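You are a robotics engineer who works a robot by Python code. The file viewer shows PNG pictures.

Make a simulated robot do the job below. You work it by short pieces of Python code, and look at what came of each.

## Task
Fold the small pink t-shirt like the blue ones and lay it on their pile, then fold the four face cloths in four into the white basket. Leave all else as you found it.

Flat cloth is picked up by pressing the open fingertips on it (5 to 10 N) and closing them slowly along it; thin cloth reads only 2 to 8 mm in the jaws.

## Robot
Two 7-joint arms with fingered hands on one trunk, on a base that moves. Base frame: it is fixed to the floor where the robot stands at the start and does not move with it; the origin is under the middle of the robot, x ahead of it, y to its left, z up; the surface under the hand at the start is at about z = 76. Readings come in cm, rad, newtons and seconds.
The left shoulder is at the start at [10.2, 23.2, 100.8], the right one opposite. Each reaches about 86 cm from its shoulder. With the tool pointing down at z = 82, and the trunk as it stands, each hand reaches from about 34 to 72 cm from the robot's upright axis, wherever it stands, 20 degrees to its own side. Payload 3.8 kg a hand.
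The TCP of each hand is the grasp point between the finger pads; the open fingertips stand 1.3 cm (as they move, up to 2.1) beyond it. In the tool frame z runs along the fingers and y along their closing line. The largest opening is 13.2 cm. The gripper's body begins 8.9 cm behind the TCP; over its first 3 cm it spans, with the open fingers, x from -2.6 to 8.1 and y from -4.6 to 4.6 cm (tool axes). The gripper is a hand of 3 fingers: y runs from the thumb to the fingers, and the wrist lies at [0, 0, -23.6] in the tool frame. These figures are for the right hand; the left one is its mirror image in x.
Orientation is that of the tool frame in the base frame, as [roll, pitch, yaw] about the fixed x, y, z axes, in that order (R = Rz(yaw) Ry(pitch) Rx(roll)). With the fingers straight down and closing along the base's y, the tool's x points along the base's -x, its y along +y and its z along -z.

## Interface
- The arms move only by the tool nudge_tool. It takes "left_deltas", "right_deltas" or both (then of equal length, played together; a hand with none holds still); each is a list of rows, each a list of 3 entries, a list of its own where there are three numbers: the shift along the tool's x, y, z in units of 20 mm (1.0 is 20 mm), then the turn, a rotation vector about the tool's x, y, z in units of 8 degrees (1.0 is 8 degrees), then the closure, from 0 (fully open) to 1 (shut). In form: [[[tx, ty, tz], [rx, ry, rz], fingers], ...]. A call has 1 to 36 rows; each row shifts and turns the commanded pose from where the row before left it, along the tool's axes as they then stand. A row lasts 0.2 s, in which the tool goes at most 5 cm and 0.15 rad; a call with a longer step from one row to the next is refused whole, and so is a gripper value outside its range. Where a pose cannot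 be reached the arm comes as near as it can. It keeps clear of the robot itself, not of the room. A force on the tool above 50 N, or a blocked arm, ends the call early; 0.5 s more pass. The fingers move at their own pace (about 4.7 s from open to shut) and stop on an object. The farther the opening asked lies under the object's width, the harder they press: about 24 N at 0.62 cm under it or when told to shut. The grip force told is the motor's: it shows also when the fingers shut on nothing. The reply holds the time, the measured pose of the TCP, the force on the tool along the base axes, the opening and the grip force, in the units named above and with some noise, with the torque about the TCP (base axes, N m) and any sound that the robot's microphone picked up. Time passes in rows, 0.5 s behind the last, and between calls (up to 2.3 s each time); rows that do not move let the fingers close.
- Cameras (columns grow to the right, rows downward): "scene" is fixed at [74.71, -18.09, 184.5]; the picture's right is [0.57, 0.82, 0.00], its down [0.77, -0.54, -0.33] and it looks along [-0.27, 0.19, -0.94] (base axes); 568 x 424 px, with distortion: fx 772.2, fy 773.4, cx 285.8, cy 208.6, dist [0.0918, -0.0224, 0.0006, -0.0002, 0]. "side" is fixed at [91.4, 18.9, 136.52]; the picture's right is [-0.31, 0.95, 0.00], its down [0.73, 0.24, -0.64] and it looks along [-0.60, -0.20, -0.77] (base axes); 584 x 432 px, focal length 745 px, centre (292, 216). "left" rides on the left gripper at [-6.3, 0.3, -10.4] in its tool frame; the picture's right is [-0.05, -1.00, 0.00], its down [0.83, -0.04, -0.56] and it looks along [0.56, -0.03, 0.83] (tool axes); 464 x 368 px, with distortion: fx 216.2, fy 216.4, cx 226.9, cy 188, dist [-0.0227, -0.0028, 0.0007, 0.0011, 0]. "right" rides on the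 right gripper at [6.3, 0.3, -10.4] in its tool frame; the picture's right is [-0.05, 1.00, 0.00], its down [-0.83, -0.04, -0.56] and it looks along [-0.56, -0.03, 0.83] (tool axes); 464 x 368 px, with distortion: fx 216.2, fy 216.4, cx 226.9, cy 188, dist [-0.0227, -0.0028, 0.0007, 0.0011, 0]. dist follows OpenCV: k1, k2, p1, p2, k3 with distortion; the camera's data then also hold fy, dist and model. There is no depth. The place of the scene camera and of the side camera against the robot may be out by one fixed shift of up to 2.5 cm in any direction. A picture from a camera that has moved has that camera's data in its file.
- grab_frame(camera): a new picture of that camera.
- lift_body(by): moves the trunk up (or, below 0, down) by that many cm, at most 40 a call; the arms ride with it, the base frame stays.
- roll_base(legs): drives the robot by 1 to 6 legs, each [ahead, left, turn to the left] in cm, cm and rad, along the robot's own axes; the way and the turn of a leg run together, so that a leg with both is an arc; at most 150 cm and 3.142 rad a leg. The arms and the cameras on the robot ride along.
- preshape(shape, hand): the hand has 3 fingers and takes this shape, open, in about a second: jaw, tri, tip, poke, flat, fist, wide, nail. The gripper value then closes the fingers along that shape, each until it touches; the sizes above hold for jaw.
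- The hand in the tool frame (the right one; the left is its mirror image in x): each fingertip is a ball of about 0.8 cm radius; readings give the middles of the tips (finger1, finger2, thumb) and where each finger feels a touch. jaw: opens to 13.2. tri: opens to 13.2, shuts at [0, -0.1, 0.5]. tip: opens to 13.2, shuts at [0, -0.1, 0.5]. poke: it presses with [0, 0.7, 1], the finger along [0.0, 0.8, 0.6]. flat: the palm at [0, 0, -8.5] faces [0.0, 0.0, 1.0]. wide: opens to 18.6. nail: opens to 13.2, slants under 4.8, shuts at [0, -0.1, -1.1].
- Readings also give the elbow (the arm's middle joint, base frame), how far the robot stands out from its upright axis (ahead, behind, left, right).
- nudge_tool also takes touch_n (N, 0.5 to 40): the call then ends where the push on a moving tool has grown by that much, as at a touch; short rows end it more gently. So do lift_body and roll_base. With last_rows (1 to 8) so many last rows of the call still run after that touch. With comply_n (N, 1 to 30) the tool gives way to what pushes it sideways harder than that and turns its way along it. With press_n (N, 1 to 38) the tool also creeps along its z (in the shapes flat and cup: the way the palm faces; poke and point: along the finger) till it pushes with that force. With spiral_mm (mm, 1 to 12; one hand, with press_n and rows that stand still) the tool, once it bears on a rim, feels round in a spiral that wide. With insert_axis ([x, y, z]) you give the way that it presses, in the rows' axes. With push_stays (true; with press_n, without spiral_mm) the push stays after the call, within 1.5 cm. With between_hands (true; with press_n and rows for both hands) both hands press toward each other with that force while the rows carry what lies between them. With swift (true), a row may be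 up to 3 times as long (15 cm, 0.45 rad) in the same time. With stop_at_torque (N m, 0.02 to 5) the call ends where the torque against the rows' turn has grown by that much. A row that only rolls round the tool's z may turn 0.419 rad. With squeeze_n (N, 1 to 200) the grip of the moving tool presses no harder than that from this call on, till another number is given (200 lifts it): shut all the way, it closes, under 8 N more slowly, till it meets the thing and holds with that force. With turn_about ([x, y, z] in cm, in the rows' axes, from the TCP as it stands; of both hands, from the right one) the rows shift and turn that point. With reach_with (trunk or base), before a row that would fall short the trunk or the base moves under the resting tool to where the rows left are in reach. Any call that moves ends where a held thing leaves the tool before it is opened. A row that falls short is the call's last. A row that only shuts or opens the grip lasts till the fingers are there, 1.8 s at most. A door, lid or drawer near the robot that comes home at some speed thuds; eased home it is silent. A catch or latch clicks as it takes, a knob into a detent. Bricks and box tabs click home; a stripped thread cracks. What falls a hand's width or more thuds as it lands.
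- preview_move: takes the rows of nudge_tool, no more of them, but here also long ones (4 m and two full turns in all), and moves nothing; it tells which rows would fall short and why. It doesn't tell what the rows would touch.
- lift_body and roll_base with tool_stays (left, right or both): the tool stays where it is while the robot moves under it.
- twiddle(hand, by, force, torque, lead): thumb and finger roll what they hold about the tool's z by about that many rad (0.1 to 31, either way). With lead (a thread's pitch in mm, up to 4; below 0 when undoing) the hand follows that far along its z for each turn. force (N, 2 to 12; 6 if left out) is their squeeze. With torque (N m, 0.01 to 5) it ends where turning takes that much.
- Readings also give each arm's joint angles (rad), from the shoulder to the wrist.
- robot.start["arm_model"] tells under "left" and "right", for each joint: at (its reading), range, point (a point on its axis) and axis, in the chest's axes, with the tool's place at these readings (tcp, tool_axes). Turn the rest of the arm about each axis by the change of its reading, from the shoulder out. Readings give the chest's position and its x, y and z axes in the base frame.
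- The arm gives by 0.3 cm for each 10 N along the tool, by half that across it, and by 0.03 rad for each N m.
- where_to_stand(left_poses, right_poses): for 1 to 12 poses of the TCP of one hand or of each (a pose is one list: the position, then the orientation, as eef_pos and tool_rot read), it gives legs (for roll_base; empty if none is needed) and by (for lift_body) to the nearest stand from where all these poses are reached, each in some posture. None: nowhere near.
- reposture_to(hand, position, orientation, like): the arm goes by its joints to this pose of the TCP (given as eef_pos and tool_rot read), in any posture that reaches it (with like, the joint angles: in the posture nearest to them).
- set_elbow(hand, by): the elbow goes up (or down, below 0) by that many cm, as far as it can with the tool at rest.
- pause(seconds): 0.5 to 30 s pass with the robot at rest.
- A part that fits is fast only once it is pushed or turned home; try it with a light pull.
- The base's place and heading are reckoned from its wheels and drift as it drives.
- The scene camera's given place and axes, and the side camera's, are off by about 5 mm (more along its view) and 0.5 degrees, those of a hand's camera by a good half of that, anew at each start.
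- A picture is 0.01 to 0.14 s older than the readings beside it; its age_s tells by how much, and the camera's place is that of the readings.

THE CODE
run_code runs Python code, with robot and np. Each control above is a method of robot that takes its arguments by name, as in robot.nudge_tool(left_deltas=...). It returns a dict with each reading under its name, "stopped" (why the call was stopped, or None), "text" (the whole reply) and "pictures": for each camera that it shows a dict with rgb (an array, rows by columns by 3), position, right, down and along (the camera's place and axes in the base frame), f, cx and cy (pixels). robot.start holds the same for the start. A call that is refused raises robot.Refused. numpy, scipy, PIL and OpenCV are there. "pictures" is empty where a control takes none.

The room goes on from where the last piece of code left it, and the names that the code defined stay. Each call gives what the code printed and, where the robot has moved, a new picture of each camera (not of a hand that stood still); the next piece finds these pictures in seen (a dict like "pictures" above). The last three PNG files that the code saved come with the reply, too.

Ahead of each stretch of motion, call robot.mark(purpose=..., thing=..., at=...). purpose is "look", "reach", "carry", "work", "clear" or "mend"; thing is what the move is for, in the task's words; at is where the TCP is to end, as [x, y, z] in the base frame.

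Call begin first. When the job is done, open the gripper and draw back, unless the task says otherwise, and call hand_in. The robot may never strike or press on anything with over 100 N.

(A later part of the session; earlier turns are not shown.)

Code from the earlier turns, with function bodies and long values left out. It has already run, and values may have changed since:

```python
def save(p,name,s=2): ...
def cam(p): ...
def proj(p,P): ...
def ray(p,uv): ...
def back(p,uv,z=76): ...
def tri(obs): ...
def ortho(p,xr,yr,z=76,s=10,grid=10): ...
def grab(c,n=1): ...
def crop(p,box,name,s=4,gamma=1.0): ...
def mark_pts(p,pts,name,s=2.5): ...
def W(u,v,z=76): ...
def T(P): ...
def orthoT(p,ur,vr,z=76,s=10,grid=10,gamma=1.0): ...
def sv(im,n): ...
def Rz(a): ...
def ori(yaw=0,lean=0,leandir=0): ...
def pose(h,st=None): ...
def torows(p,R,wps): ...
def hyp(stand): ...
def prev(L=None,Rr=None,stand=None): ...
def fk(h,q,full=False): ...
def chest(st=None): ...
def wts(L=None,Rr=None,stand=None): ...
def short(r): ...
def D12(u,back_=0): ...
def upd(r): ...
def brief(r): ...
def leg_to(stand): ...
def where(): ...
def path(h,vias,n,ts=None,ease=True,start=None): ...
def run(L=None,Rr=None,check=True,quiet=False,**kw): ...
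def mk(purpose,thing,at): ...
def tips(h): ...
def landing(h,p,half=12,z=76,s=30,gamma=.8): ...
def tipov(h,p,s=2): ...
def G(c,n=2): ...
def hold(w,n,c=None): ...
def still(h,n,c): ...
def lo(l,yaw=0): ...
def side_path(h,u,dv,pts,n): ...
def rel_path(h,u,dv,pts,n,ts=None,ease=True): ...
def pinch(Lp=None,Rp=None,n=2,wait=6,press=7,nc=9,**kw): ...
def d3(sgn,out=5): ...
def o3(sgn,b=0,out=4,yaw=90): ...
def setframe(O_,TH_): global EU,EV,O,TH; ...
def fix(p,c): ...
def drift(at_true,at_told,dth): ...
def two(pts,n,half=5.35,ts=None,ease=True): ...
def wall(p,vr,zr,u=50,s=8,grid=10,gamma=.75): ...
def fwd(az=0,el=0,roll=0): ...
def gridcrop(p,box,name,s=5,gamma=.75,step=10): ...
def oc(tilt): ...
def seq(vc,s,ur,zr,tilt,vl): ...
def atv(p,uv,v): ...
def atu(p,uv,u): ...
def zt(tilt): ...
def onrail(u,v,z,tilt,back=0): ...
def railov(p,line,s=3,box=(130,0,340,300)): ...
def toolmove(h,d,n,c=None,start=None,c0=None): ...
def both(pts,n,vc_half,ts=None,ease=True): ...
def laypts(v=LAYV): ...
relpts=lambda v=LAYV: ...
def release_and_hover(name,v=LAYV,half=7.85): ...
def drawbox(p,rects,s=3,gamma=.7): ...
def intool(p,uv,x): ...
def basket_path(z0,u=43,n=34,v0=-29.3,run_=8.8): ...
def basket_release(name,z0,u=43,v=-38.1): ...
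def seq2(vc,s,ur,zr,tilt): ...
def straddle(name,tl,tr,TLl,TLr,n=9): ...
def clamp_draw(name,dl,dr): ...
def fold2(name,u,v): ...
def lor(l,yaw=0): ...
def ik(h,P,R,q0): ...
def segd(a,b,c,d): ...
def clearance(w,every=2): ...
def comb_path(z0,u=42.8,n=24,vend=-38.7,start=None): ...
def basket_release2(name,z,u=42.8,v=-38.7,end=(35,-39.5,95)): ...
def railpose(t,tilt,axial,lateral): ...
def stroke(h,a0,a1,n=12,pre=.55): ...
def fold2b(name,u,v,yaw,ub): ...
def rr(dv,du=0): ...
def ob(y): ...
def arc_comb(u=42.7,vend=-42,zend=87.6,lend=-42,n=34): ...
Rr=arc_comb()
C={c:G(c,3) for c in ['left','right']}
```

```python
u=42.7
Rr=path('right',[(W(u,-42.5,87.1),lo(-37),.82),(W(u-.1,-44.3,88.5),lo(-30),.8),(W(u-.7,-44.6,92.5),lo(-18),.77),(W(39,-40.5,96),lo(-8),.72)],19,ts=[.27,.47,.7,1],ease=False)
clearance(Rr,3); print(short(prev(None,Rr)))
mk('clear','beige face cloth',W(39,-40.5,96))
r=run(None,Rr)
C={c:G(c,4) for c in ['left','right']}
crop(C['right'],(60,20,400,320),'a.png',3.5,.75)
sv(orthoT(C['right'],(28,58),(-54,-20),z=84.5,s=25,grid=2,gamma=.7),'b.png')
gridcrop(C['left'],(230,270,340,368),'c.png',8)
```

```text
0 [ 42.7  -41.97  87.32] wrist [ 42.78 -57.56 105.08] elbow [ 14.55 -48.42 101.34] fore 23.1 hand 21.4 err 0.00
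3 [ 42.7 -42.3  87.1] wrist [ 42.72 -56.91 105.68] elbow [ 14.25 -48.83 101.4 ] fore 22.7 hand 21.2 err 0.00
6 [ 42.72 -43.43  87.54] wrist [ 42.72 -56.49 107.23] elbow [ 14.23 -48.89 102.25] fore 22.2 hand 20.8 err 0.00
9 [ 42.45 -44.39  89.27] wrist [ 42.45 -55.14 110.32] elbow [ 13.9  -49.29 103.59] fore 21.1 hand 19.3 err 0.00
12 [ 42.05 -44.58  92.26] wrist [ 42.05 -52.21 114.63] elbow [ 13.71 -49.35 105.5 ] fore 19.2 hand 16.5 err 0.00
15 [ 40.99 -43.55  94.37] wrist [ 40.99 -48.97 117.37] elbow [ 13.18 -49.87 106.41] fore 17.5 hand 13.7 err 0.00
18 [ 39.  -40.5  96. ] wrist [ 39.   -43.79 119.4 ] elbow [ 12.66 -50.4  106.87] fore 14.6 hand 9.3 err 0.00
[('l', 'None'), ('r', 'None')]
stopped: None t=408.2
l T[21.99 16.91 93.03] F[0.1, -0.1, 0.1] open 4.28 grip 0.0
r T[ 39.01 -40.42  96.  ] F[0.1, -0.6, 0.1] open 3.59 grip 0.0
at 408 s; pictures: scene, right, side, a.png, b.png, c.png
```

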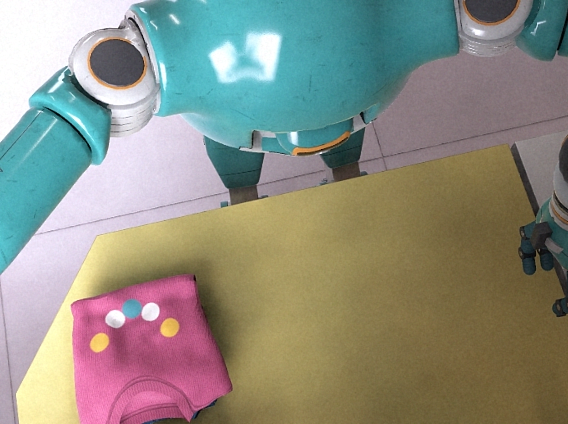

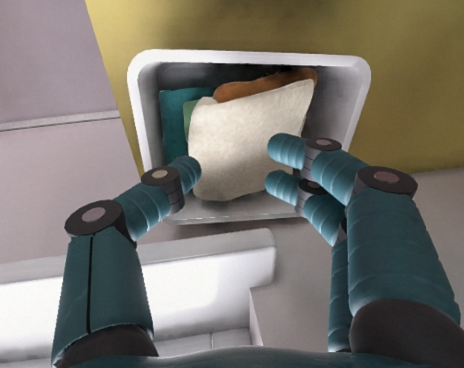

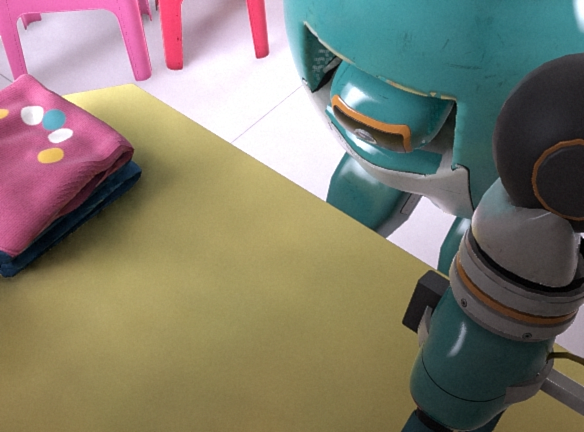

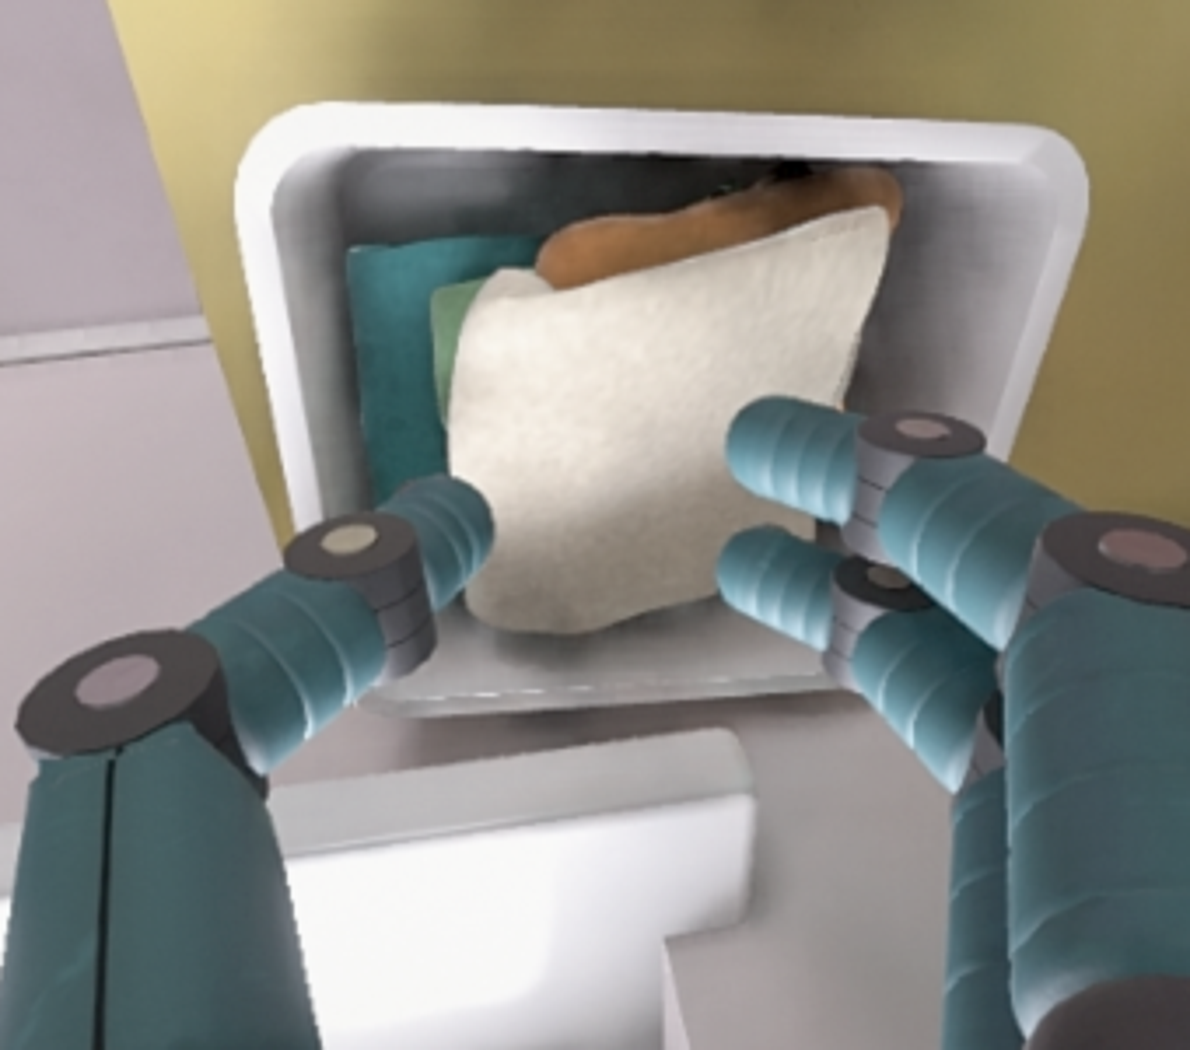

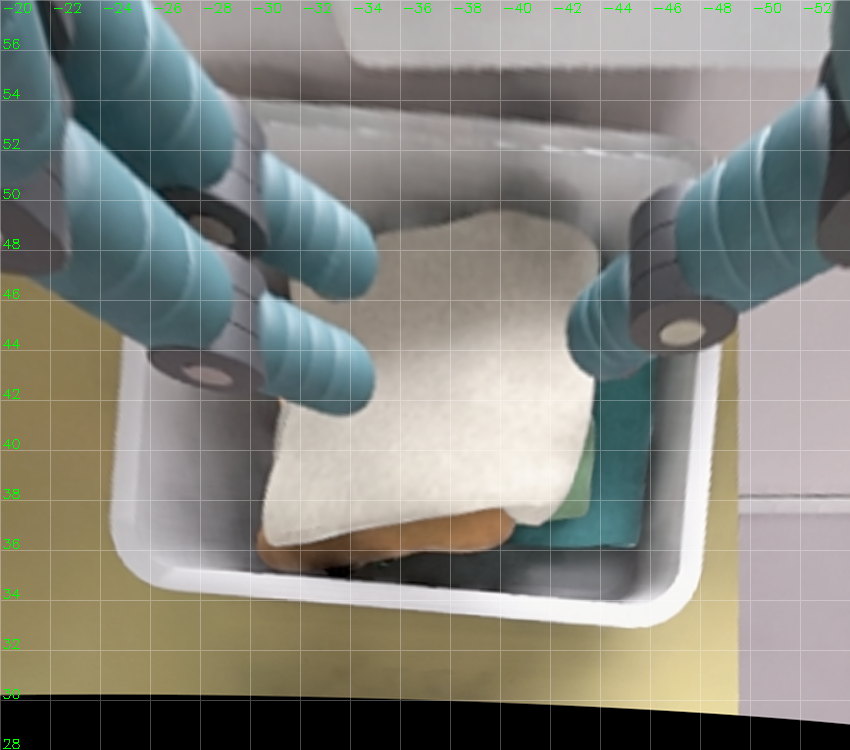

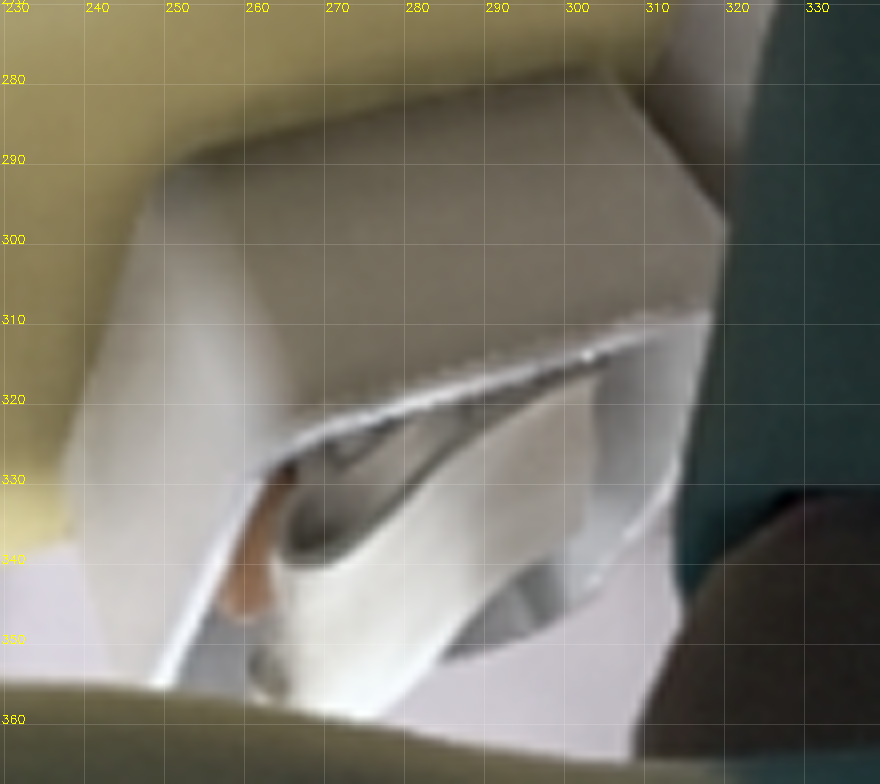

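```python
for nm,o in (('near-left top',[(C['right'],(312.5,80)),(C['left'],(267.5,339.5))]),('near crease',[(C['right'],(201.4,97)),(C['left'],(261,354))]),('far crease',[(C['right'],(197,197)),(C['left'],(302,335))]),('orange near crease',[(C['right'],(217,88)),(C['left'],(258,346))]),('rim corner',[(C['right'],(366,60)),(C['left'],(262,327))])):
    a=tri(o); print(nm,T(a[0]),a[1])
for uv in((276,359),(283,352),(290,343),(302,335),(303,317),(285,328)):
    print(uv,[atv(C['left'],uv,v) for v in(-31.5,-38,-42)])
print(T(C['left']['position']))
```

```text
near-left top [ 36.19 -31.47  86.03] [0.1, 0.1]
near crease [ 36.71 -41.69  85.48] [0.16, 0.16]
far crease [ 49.64 -43.48  83.89] [0.57, 0.57]
orange near crease [ 36.28 -40.1   84.07] [0.17, 0.17]
rim corner [ 34.64 -26.11  85.23] [0.17, 0.17]
(276, 359) [array([ 36.39, -31.5 ,  89.96]), array([ 38.52, -38.  ,  88.42]), array([ 39.84, -42.  ,  87.48])]
(283, 352) [array([ 38.48, -31.5 ,  89.25]), array([ 40.86, -38.  ,  87.63]), array([ 42.33, -42.  ,  86.63])]
(290, 343) [array([ 40.88, -31.5 ,  88.15]), array([ 43.55, -38.  ,  86.41]), array([ 45.2 , -42.  ,  85.33])]
(302, 335) [array([ 44.45, -31.5 ,  87.52]), array([ 47.55, -38.  ,  85.7 ]), array([ 49.45, -42.  ,  84.58])]
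(303, 317) [array([ 47.01, -31.5 ,  84.08]), array([ 50.42, -38.  ,  81.85]), array([ 52.51, -42.  ,  80.47])]
(285, 328) [array([ 41.4 , -31.5 ,  85.03]), array([ 44.13, -38.  ,  82.91]), array([ 45.81, -42.  ,  81.61])]
[ 18.42  23.12 102.83]
at 408 s; pictures: none, as the robot has not moved
```

```python
mk('work','face cloths in the basket',W(39.6,-36.6,83))
Rr=path('right',[(W(39.4,-38,92),lo(-15),.72),(W(39.6,-36.6,89.3),lo(-16),.72)],7,ease=False)
clearance(Rr,2)
run(None,Rr,quiet=True)
Rr=path('right',[(W(39.6,-36.6,82.6),lo(-16),.72)],14,ease=False)
r=run(None,Rr,touch_n=7)
C1={c:G(c,3) for c in ['left','right']}
crop(C1['right'],(0,0,464,368),'a.png',2.6,.75)
gridcrop(C1['left'],(230,270,340,368),'c.png',8)
```

```text
0 [ 39.1  -39.9   95.22] wrist [ 39.03 -43.77 118.54] elbow [ 11.83 -51.03 108.46] fore 14.1 hand 9.2 err 0.00
2 [ 39.27 -38.84  93.48] wrist [ 39.24 -43.98 116.54] elbow [ 11.73 -51.36 107.44] fore 13.0 hand 9.2 err 0.00
4 [ 39.44 -37.74  91.53] wrist [ 39.44 -43.93 114.34] elbow [ 11.66 -51.62 106.37] fore 12.0 hand 9.3 err 0.00
6 [ 39.6 -36.6  89.3] wrist [ 39.6  -43.11 112.02] elbow [ 11.74 -51.68 105.34] fore 10.4 hand 9.0 err 0.00
stopped: stopped in row 14 (right hand): the force on the tool changed by as much as was asked; the commanded pose now lies on the row's line, as far along as the tool got t=413.3
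l T[21.97 16.93 93.02] F[-0.2, -0.1, 0.3] open 4.28 grip 0.1
r T[ 39.54 -36.58  84.16] F[-0.9, 0.5, 5.5] open 3.55 grip 0.1
at 413 s; pictures: scene, right, side, a.png, c.png
```

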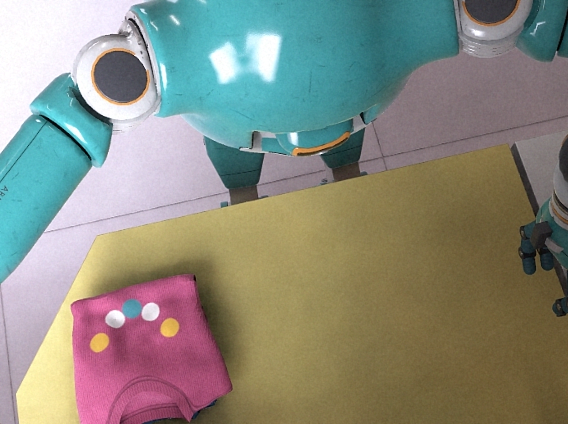

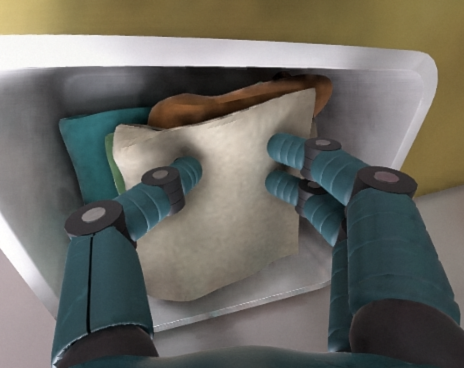

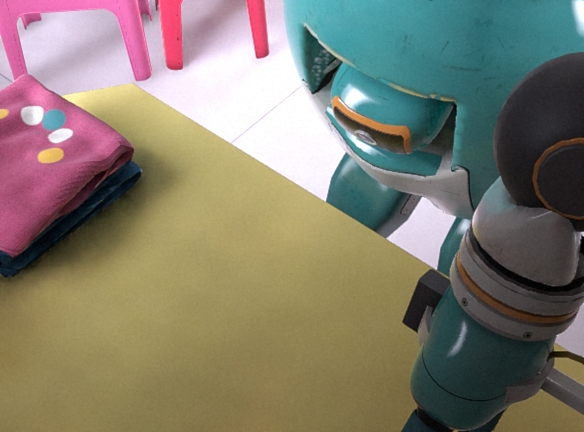

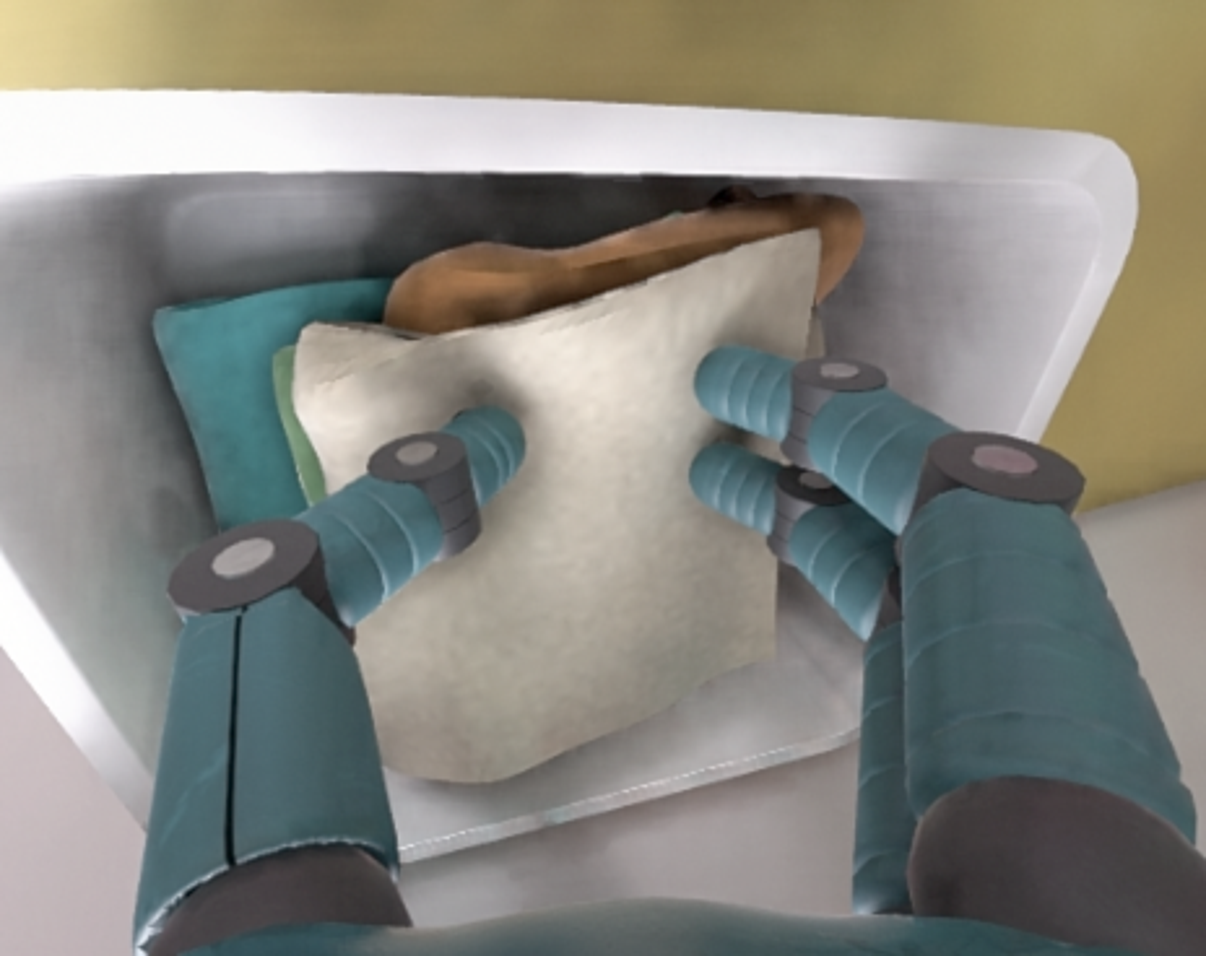

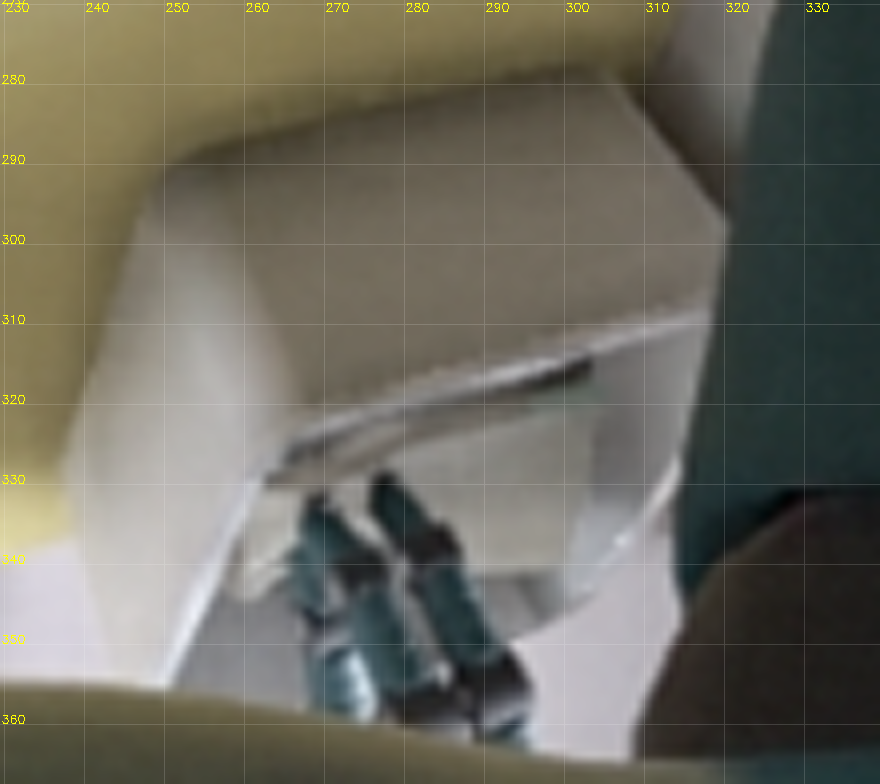

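```python
mk('clear','face cloths in the basket',W(35,-39,96))
Rr=path('right',[(W(39.6,-36.8,88),lo(-16),.72),(W(38.8,-38,92.5),lo(-14),.68),(W(35,-39,96),lo(-8),.5)],16,ts=[.42,.7,1],ease=False)
clearance(Rr,3)
r=run(None,Rr)
C={c:G(c,4) for c in ['left','right']}
crop(C['right'],(60,40,400,340),'a.png',3.5,.75)
sv(orthoT(C['right'],(28,58),(-54,-20),z=84.8,s=25,grid=2,gamma=.7),'b.png')
gridcrop(C['left'],(230,270,340,368),'c.png',8)
```

```text
0 [ 39.55 -36.59  84.52] wrist [ 39.47 -43.03 107.26] elbow [ 11.28 -52.22 103.33] fore 10.3 hand 10.3 err 0.00
3 [ 39.57 -36.67  86.11] wrist [ 39.53 -43.14 108.84] elbow [ 11.41 -52.07 103.96] fore 10.2 hand 9.9 err 0.00
6 [ 39.6  -36.83  88.22] wrist [ 39.6  -43.29 110.95] elbow [ 11.59 -51.8  104.81] fore 10.4 hand 9.5 err 0.00
9 [ 39.18 -37.71  91.33] wrist [ 39.18 -43.64 114.21] elbow [ 11.51 -51.71 106.23] fore 11.6 hand 9.1 err 0.00
12 [ 37.81 -38.34  93.96] wrist [ 37.81 -43.15 117.09] elbow [ 10.9  -52.08 107.56] fore 12.8 hand 8.6 err 0.00
15 [ 35. -39.  96.] wrist [ 35.   -42.29 119.4 ] elbow [  9.33 -53.28 108.7 ] fore 14.3 hand 9.0 err 0.00
stopped: None t=416.9
l T[22.   16.91 93.02] F[-0.3, 0.2, 0.2] open 4.28 grip 0.1
r T[ 35.02 -39.08  95.73] F[-0.1, -0.1, -0.2] open 6.53 grip 0.0
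at 417 s; pictures: scene, right, side, a.png, b.png, c.png
```

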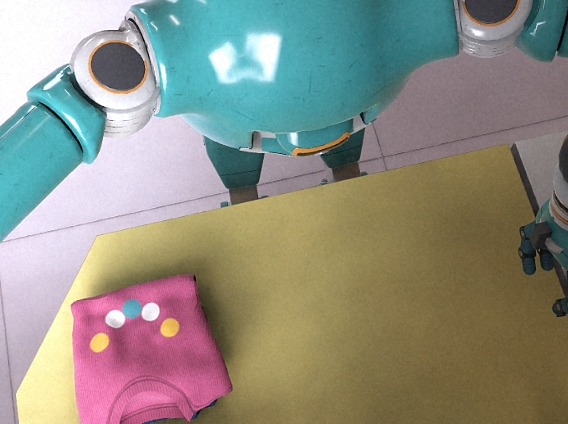

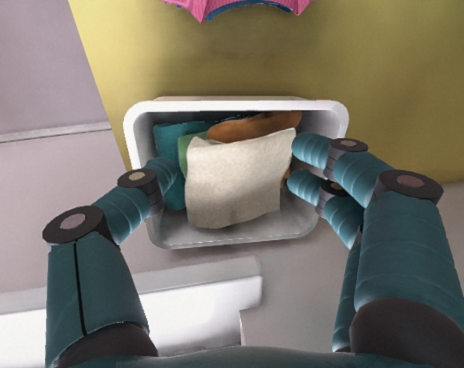

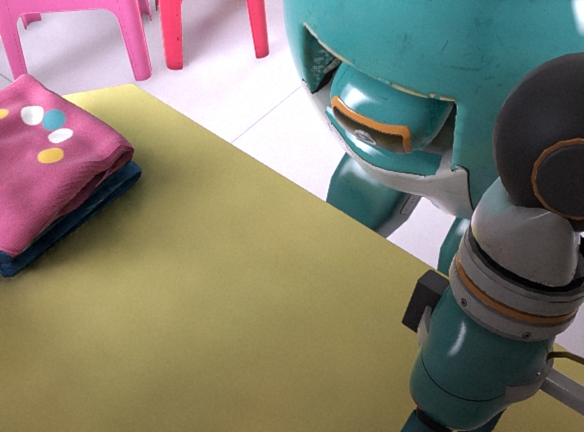

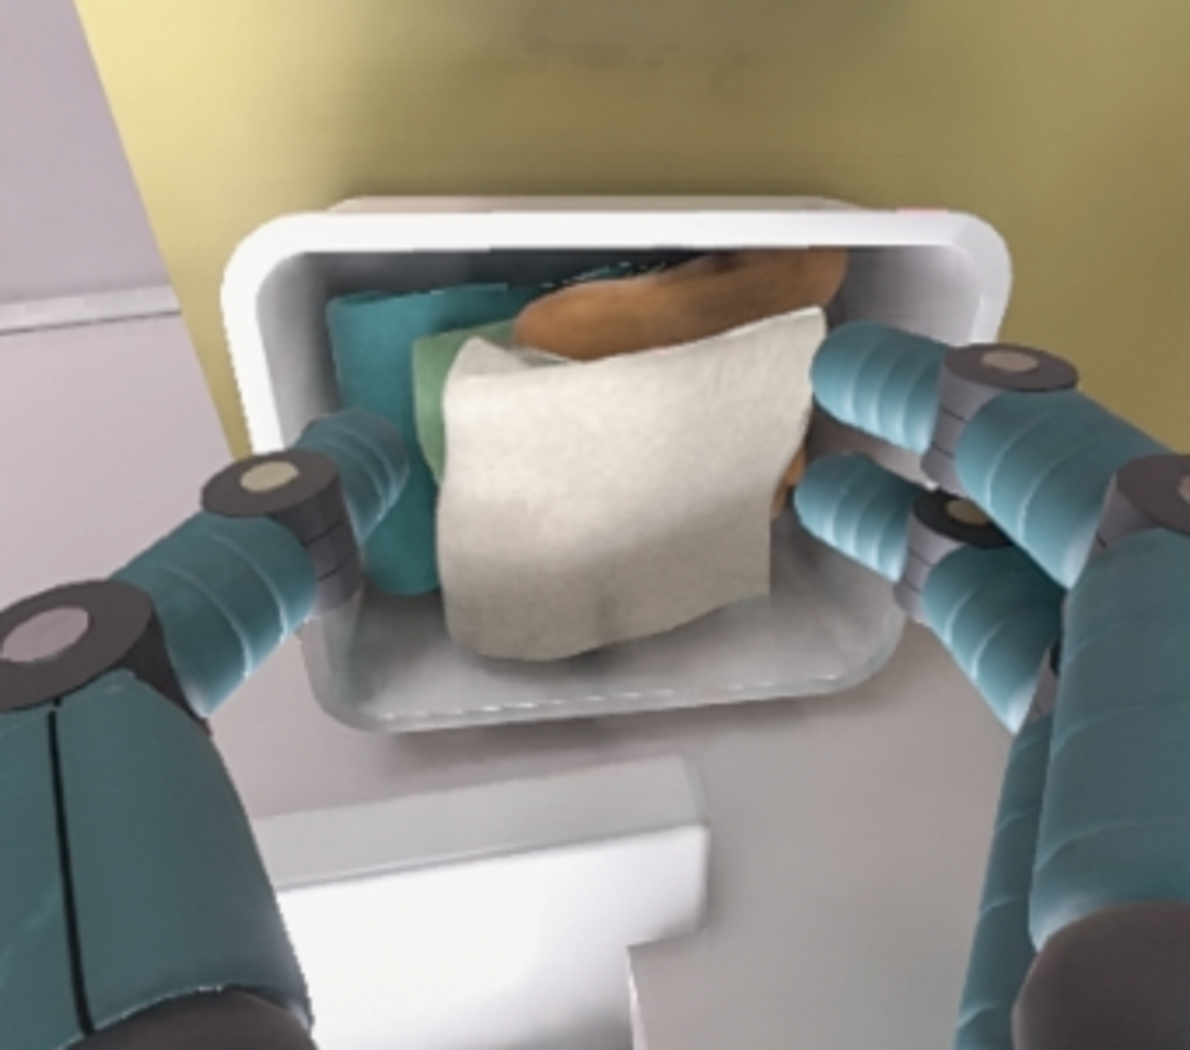

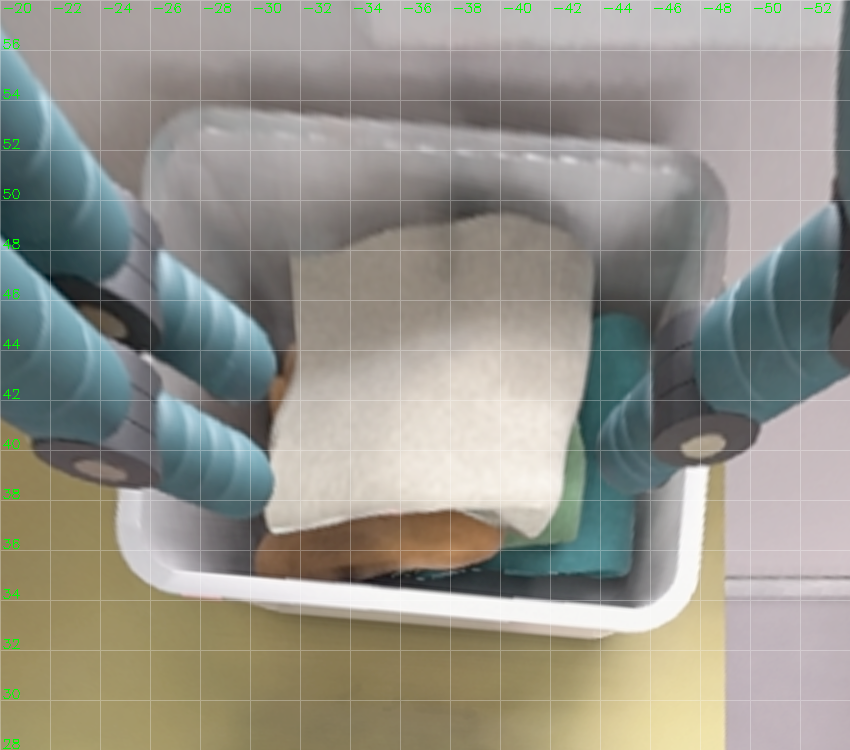

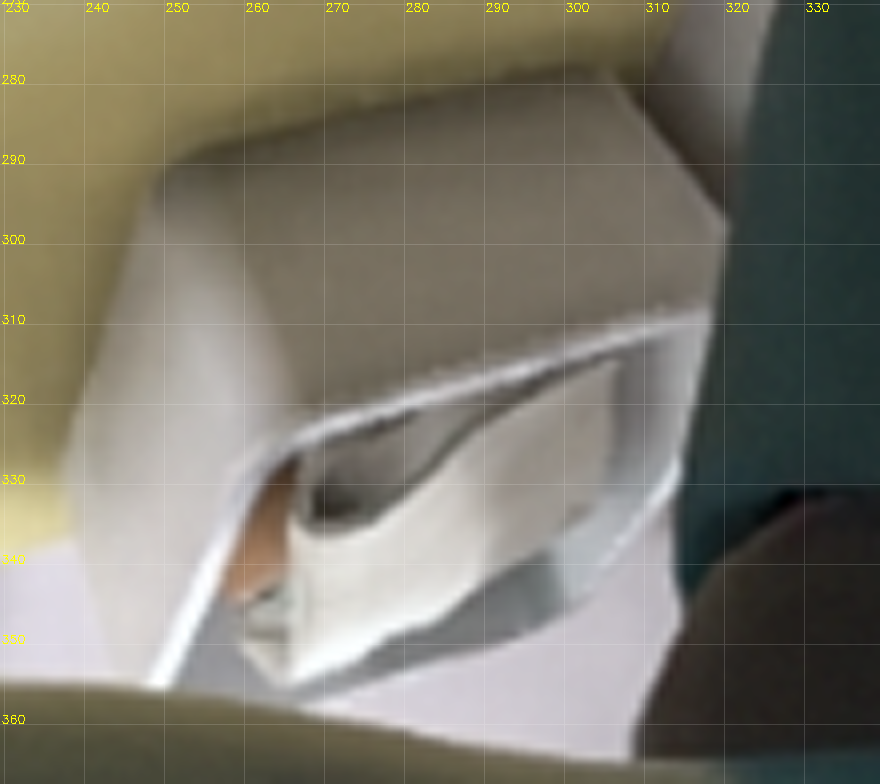

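```python
for nm,o in (('near-left top',[(C['right'],(295,128.5)),(C['left'],(268.5,335.5))]),('near crease',[(C['right'],(195,136.5)),(C['left'],(259.5,350))]),('far-left',[(C['right'],(279.5,210)),(C['left'],(306,315))]),('far crease',[(C['right'],(192,222)),(C['left'],(305,331))])):
    a=tri(o); print(nm,T(a[0]),a[1])
mk('clear','face cloths in the basket',W(19,-32,101))
Rr=path('right',[(W(19,-32,101),lo(-4),0)],14)
L=path('left',[(W(16,17,97),oc(18),0)],14)
clearance(Rr,4)
r=run(L,Rr)
C={c:G(c,4) for c in ['left','right','scene','side']}
crop(C['right'],(40,0,420,340),'a.png',3,.8)
crop(C['scene'],(0,220,300,424),'b.png',3.5,.9)
crop(C['left'],(130,220,360,368),'c.png',4.5,.7)
```

```text
near-left top [ 36.65 -31.01  85.5 ] [0.06, 0.06]
near crease [ 36.51 -41.3   84.67] [0.1, 0.1]
far-left [ 48.14 -31.37  84.1 ] [0.26, 0.26]
far crease [ 50.67 -43.35  82.99] [0.98, 0.98]
0 [ 34.49 -38.85  95.9 ] wrist [ 34.51 -42.19 119.3 ] elbow [  8.98 -53.62 108.72] fore 14.3 hand 9.2 err 0.00
4 [ 30.07 -36.89  97.36] wrist [ 30.09 -39.76 120.82] elbow [  6.94 -55.   109.59] fore 16.2 hand 10.8 err 0.00
8 [ 23.95 -34.19  99.37] wrist [ 23.96 -36.38 122.9 ] elbow [  4.87 -56.02 110.89] fore 20.8 hand 15.7 err 0.00
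12 [ 19.53 -32.23 100.83] wrist [ 19.53 -33.94 124.4 ] elbow [  4.03 -56.22 111.85] fore 24.9 hand 20.0 err 0.00
13 [ 19. -32. 101.] wrist [ 19.   -33.65 124.58] elbow [  3.97 -56.22 111.97] fore 25.5 hand 20.5 err 0.00
stopped: None t=420.1
l T[15.99 16.99 97.01] F[0.0, 0.1, 0.2] open 13.2 grip 0.0
r T[ 19.04 -32.1  100.98] F[0.3, -0.2, -0.2] open 13.1 grip 0.1
at 420 s; pictures: scene, right, left, side, a.png, b.png, c.png
```

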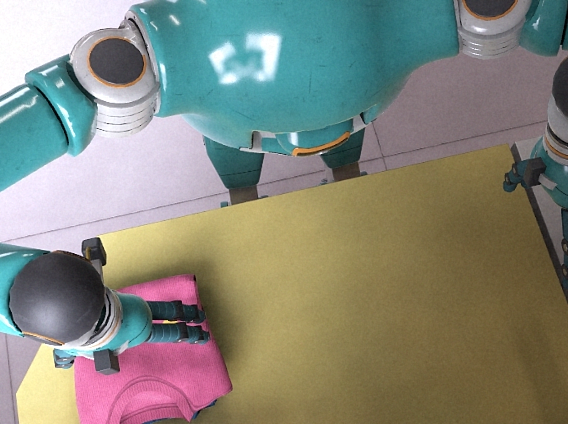

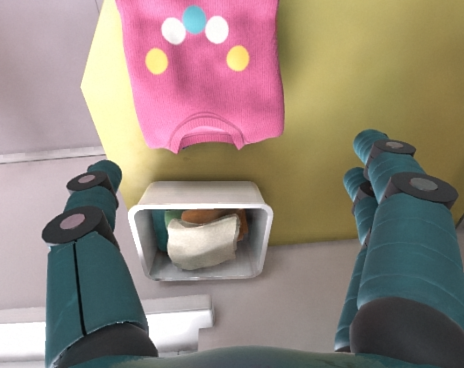

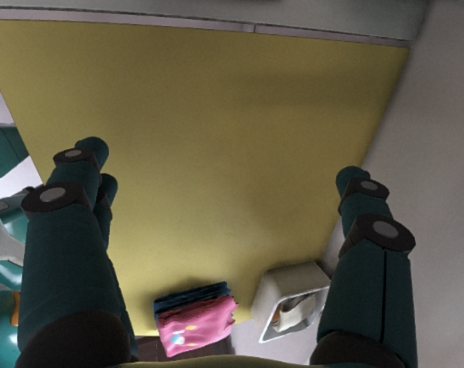

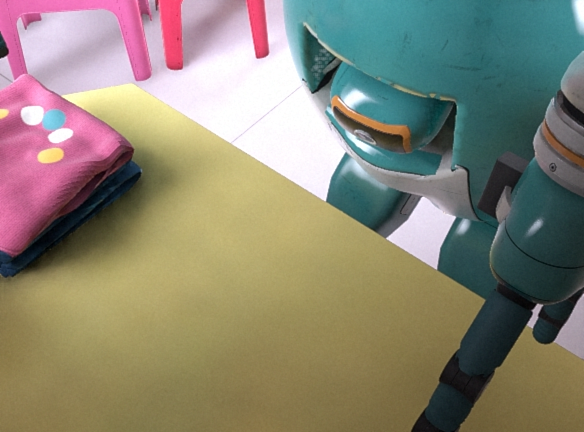

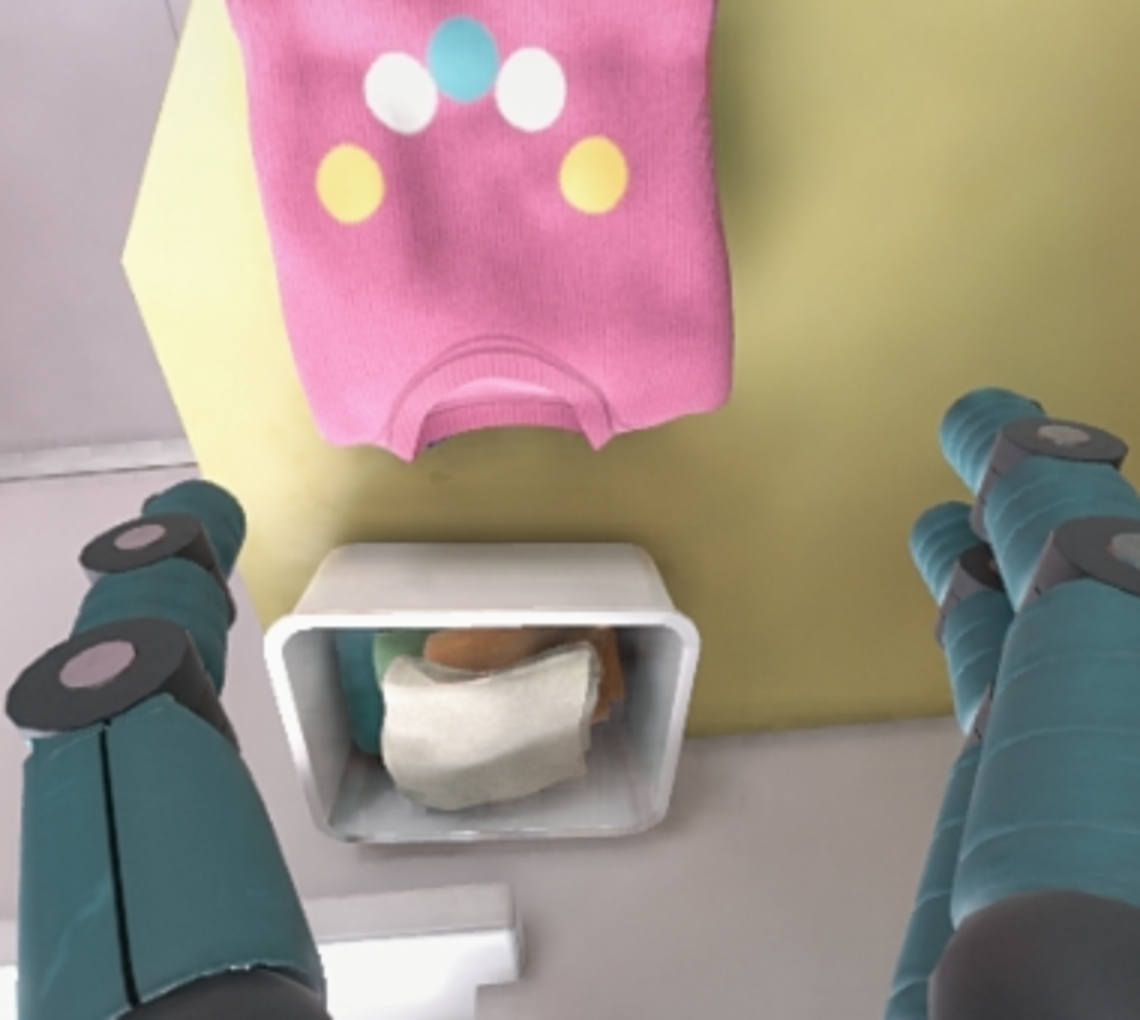

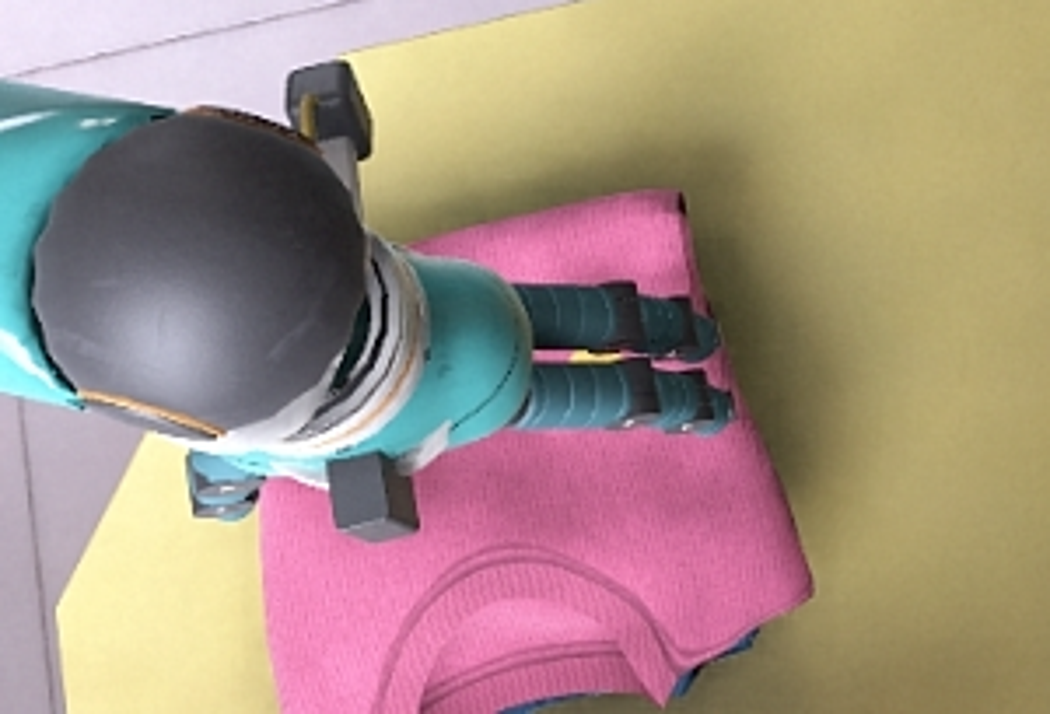

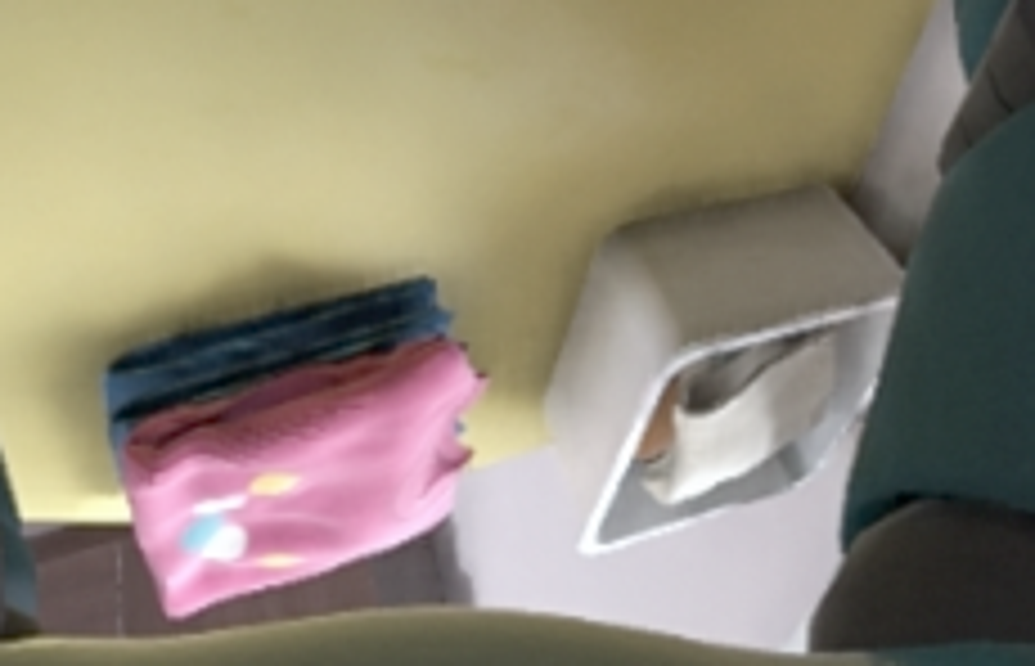

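Request:
hand_in()

```text
Handed in.
```

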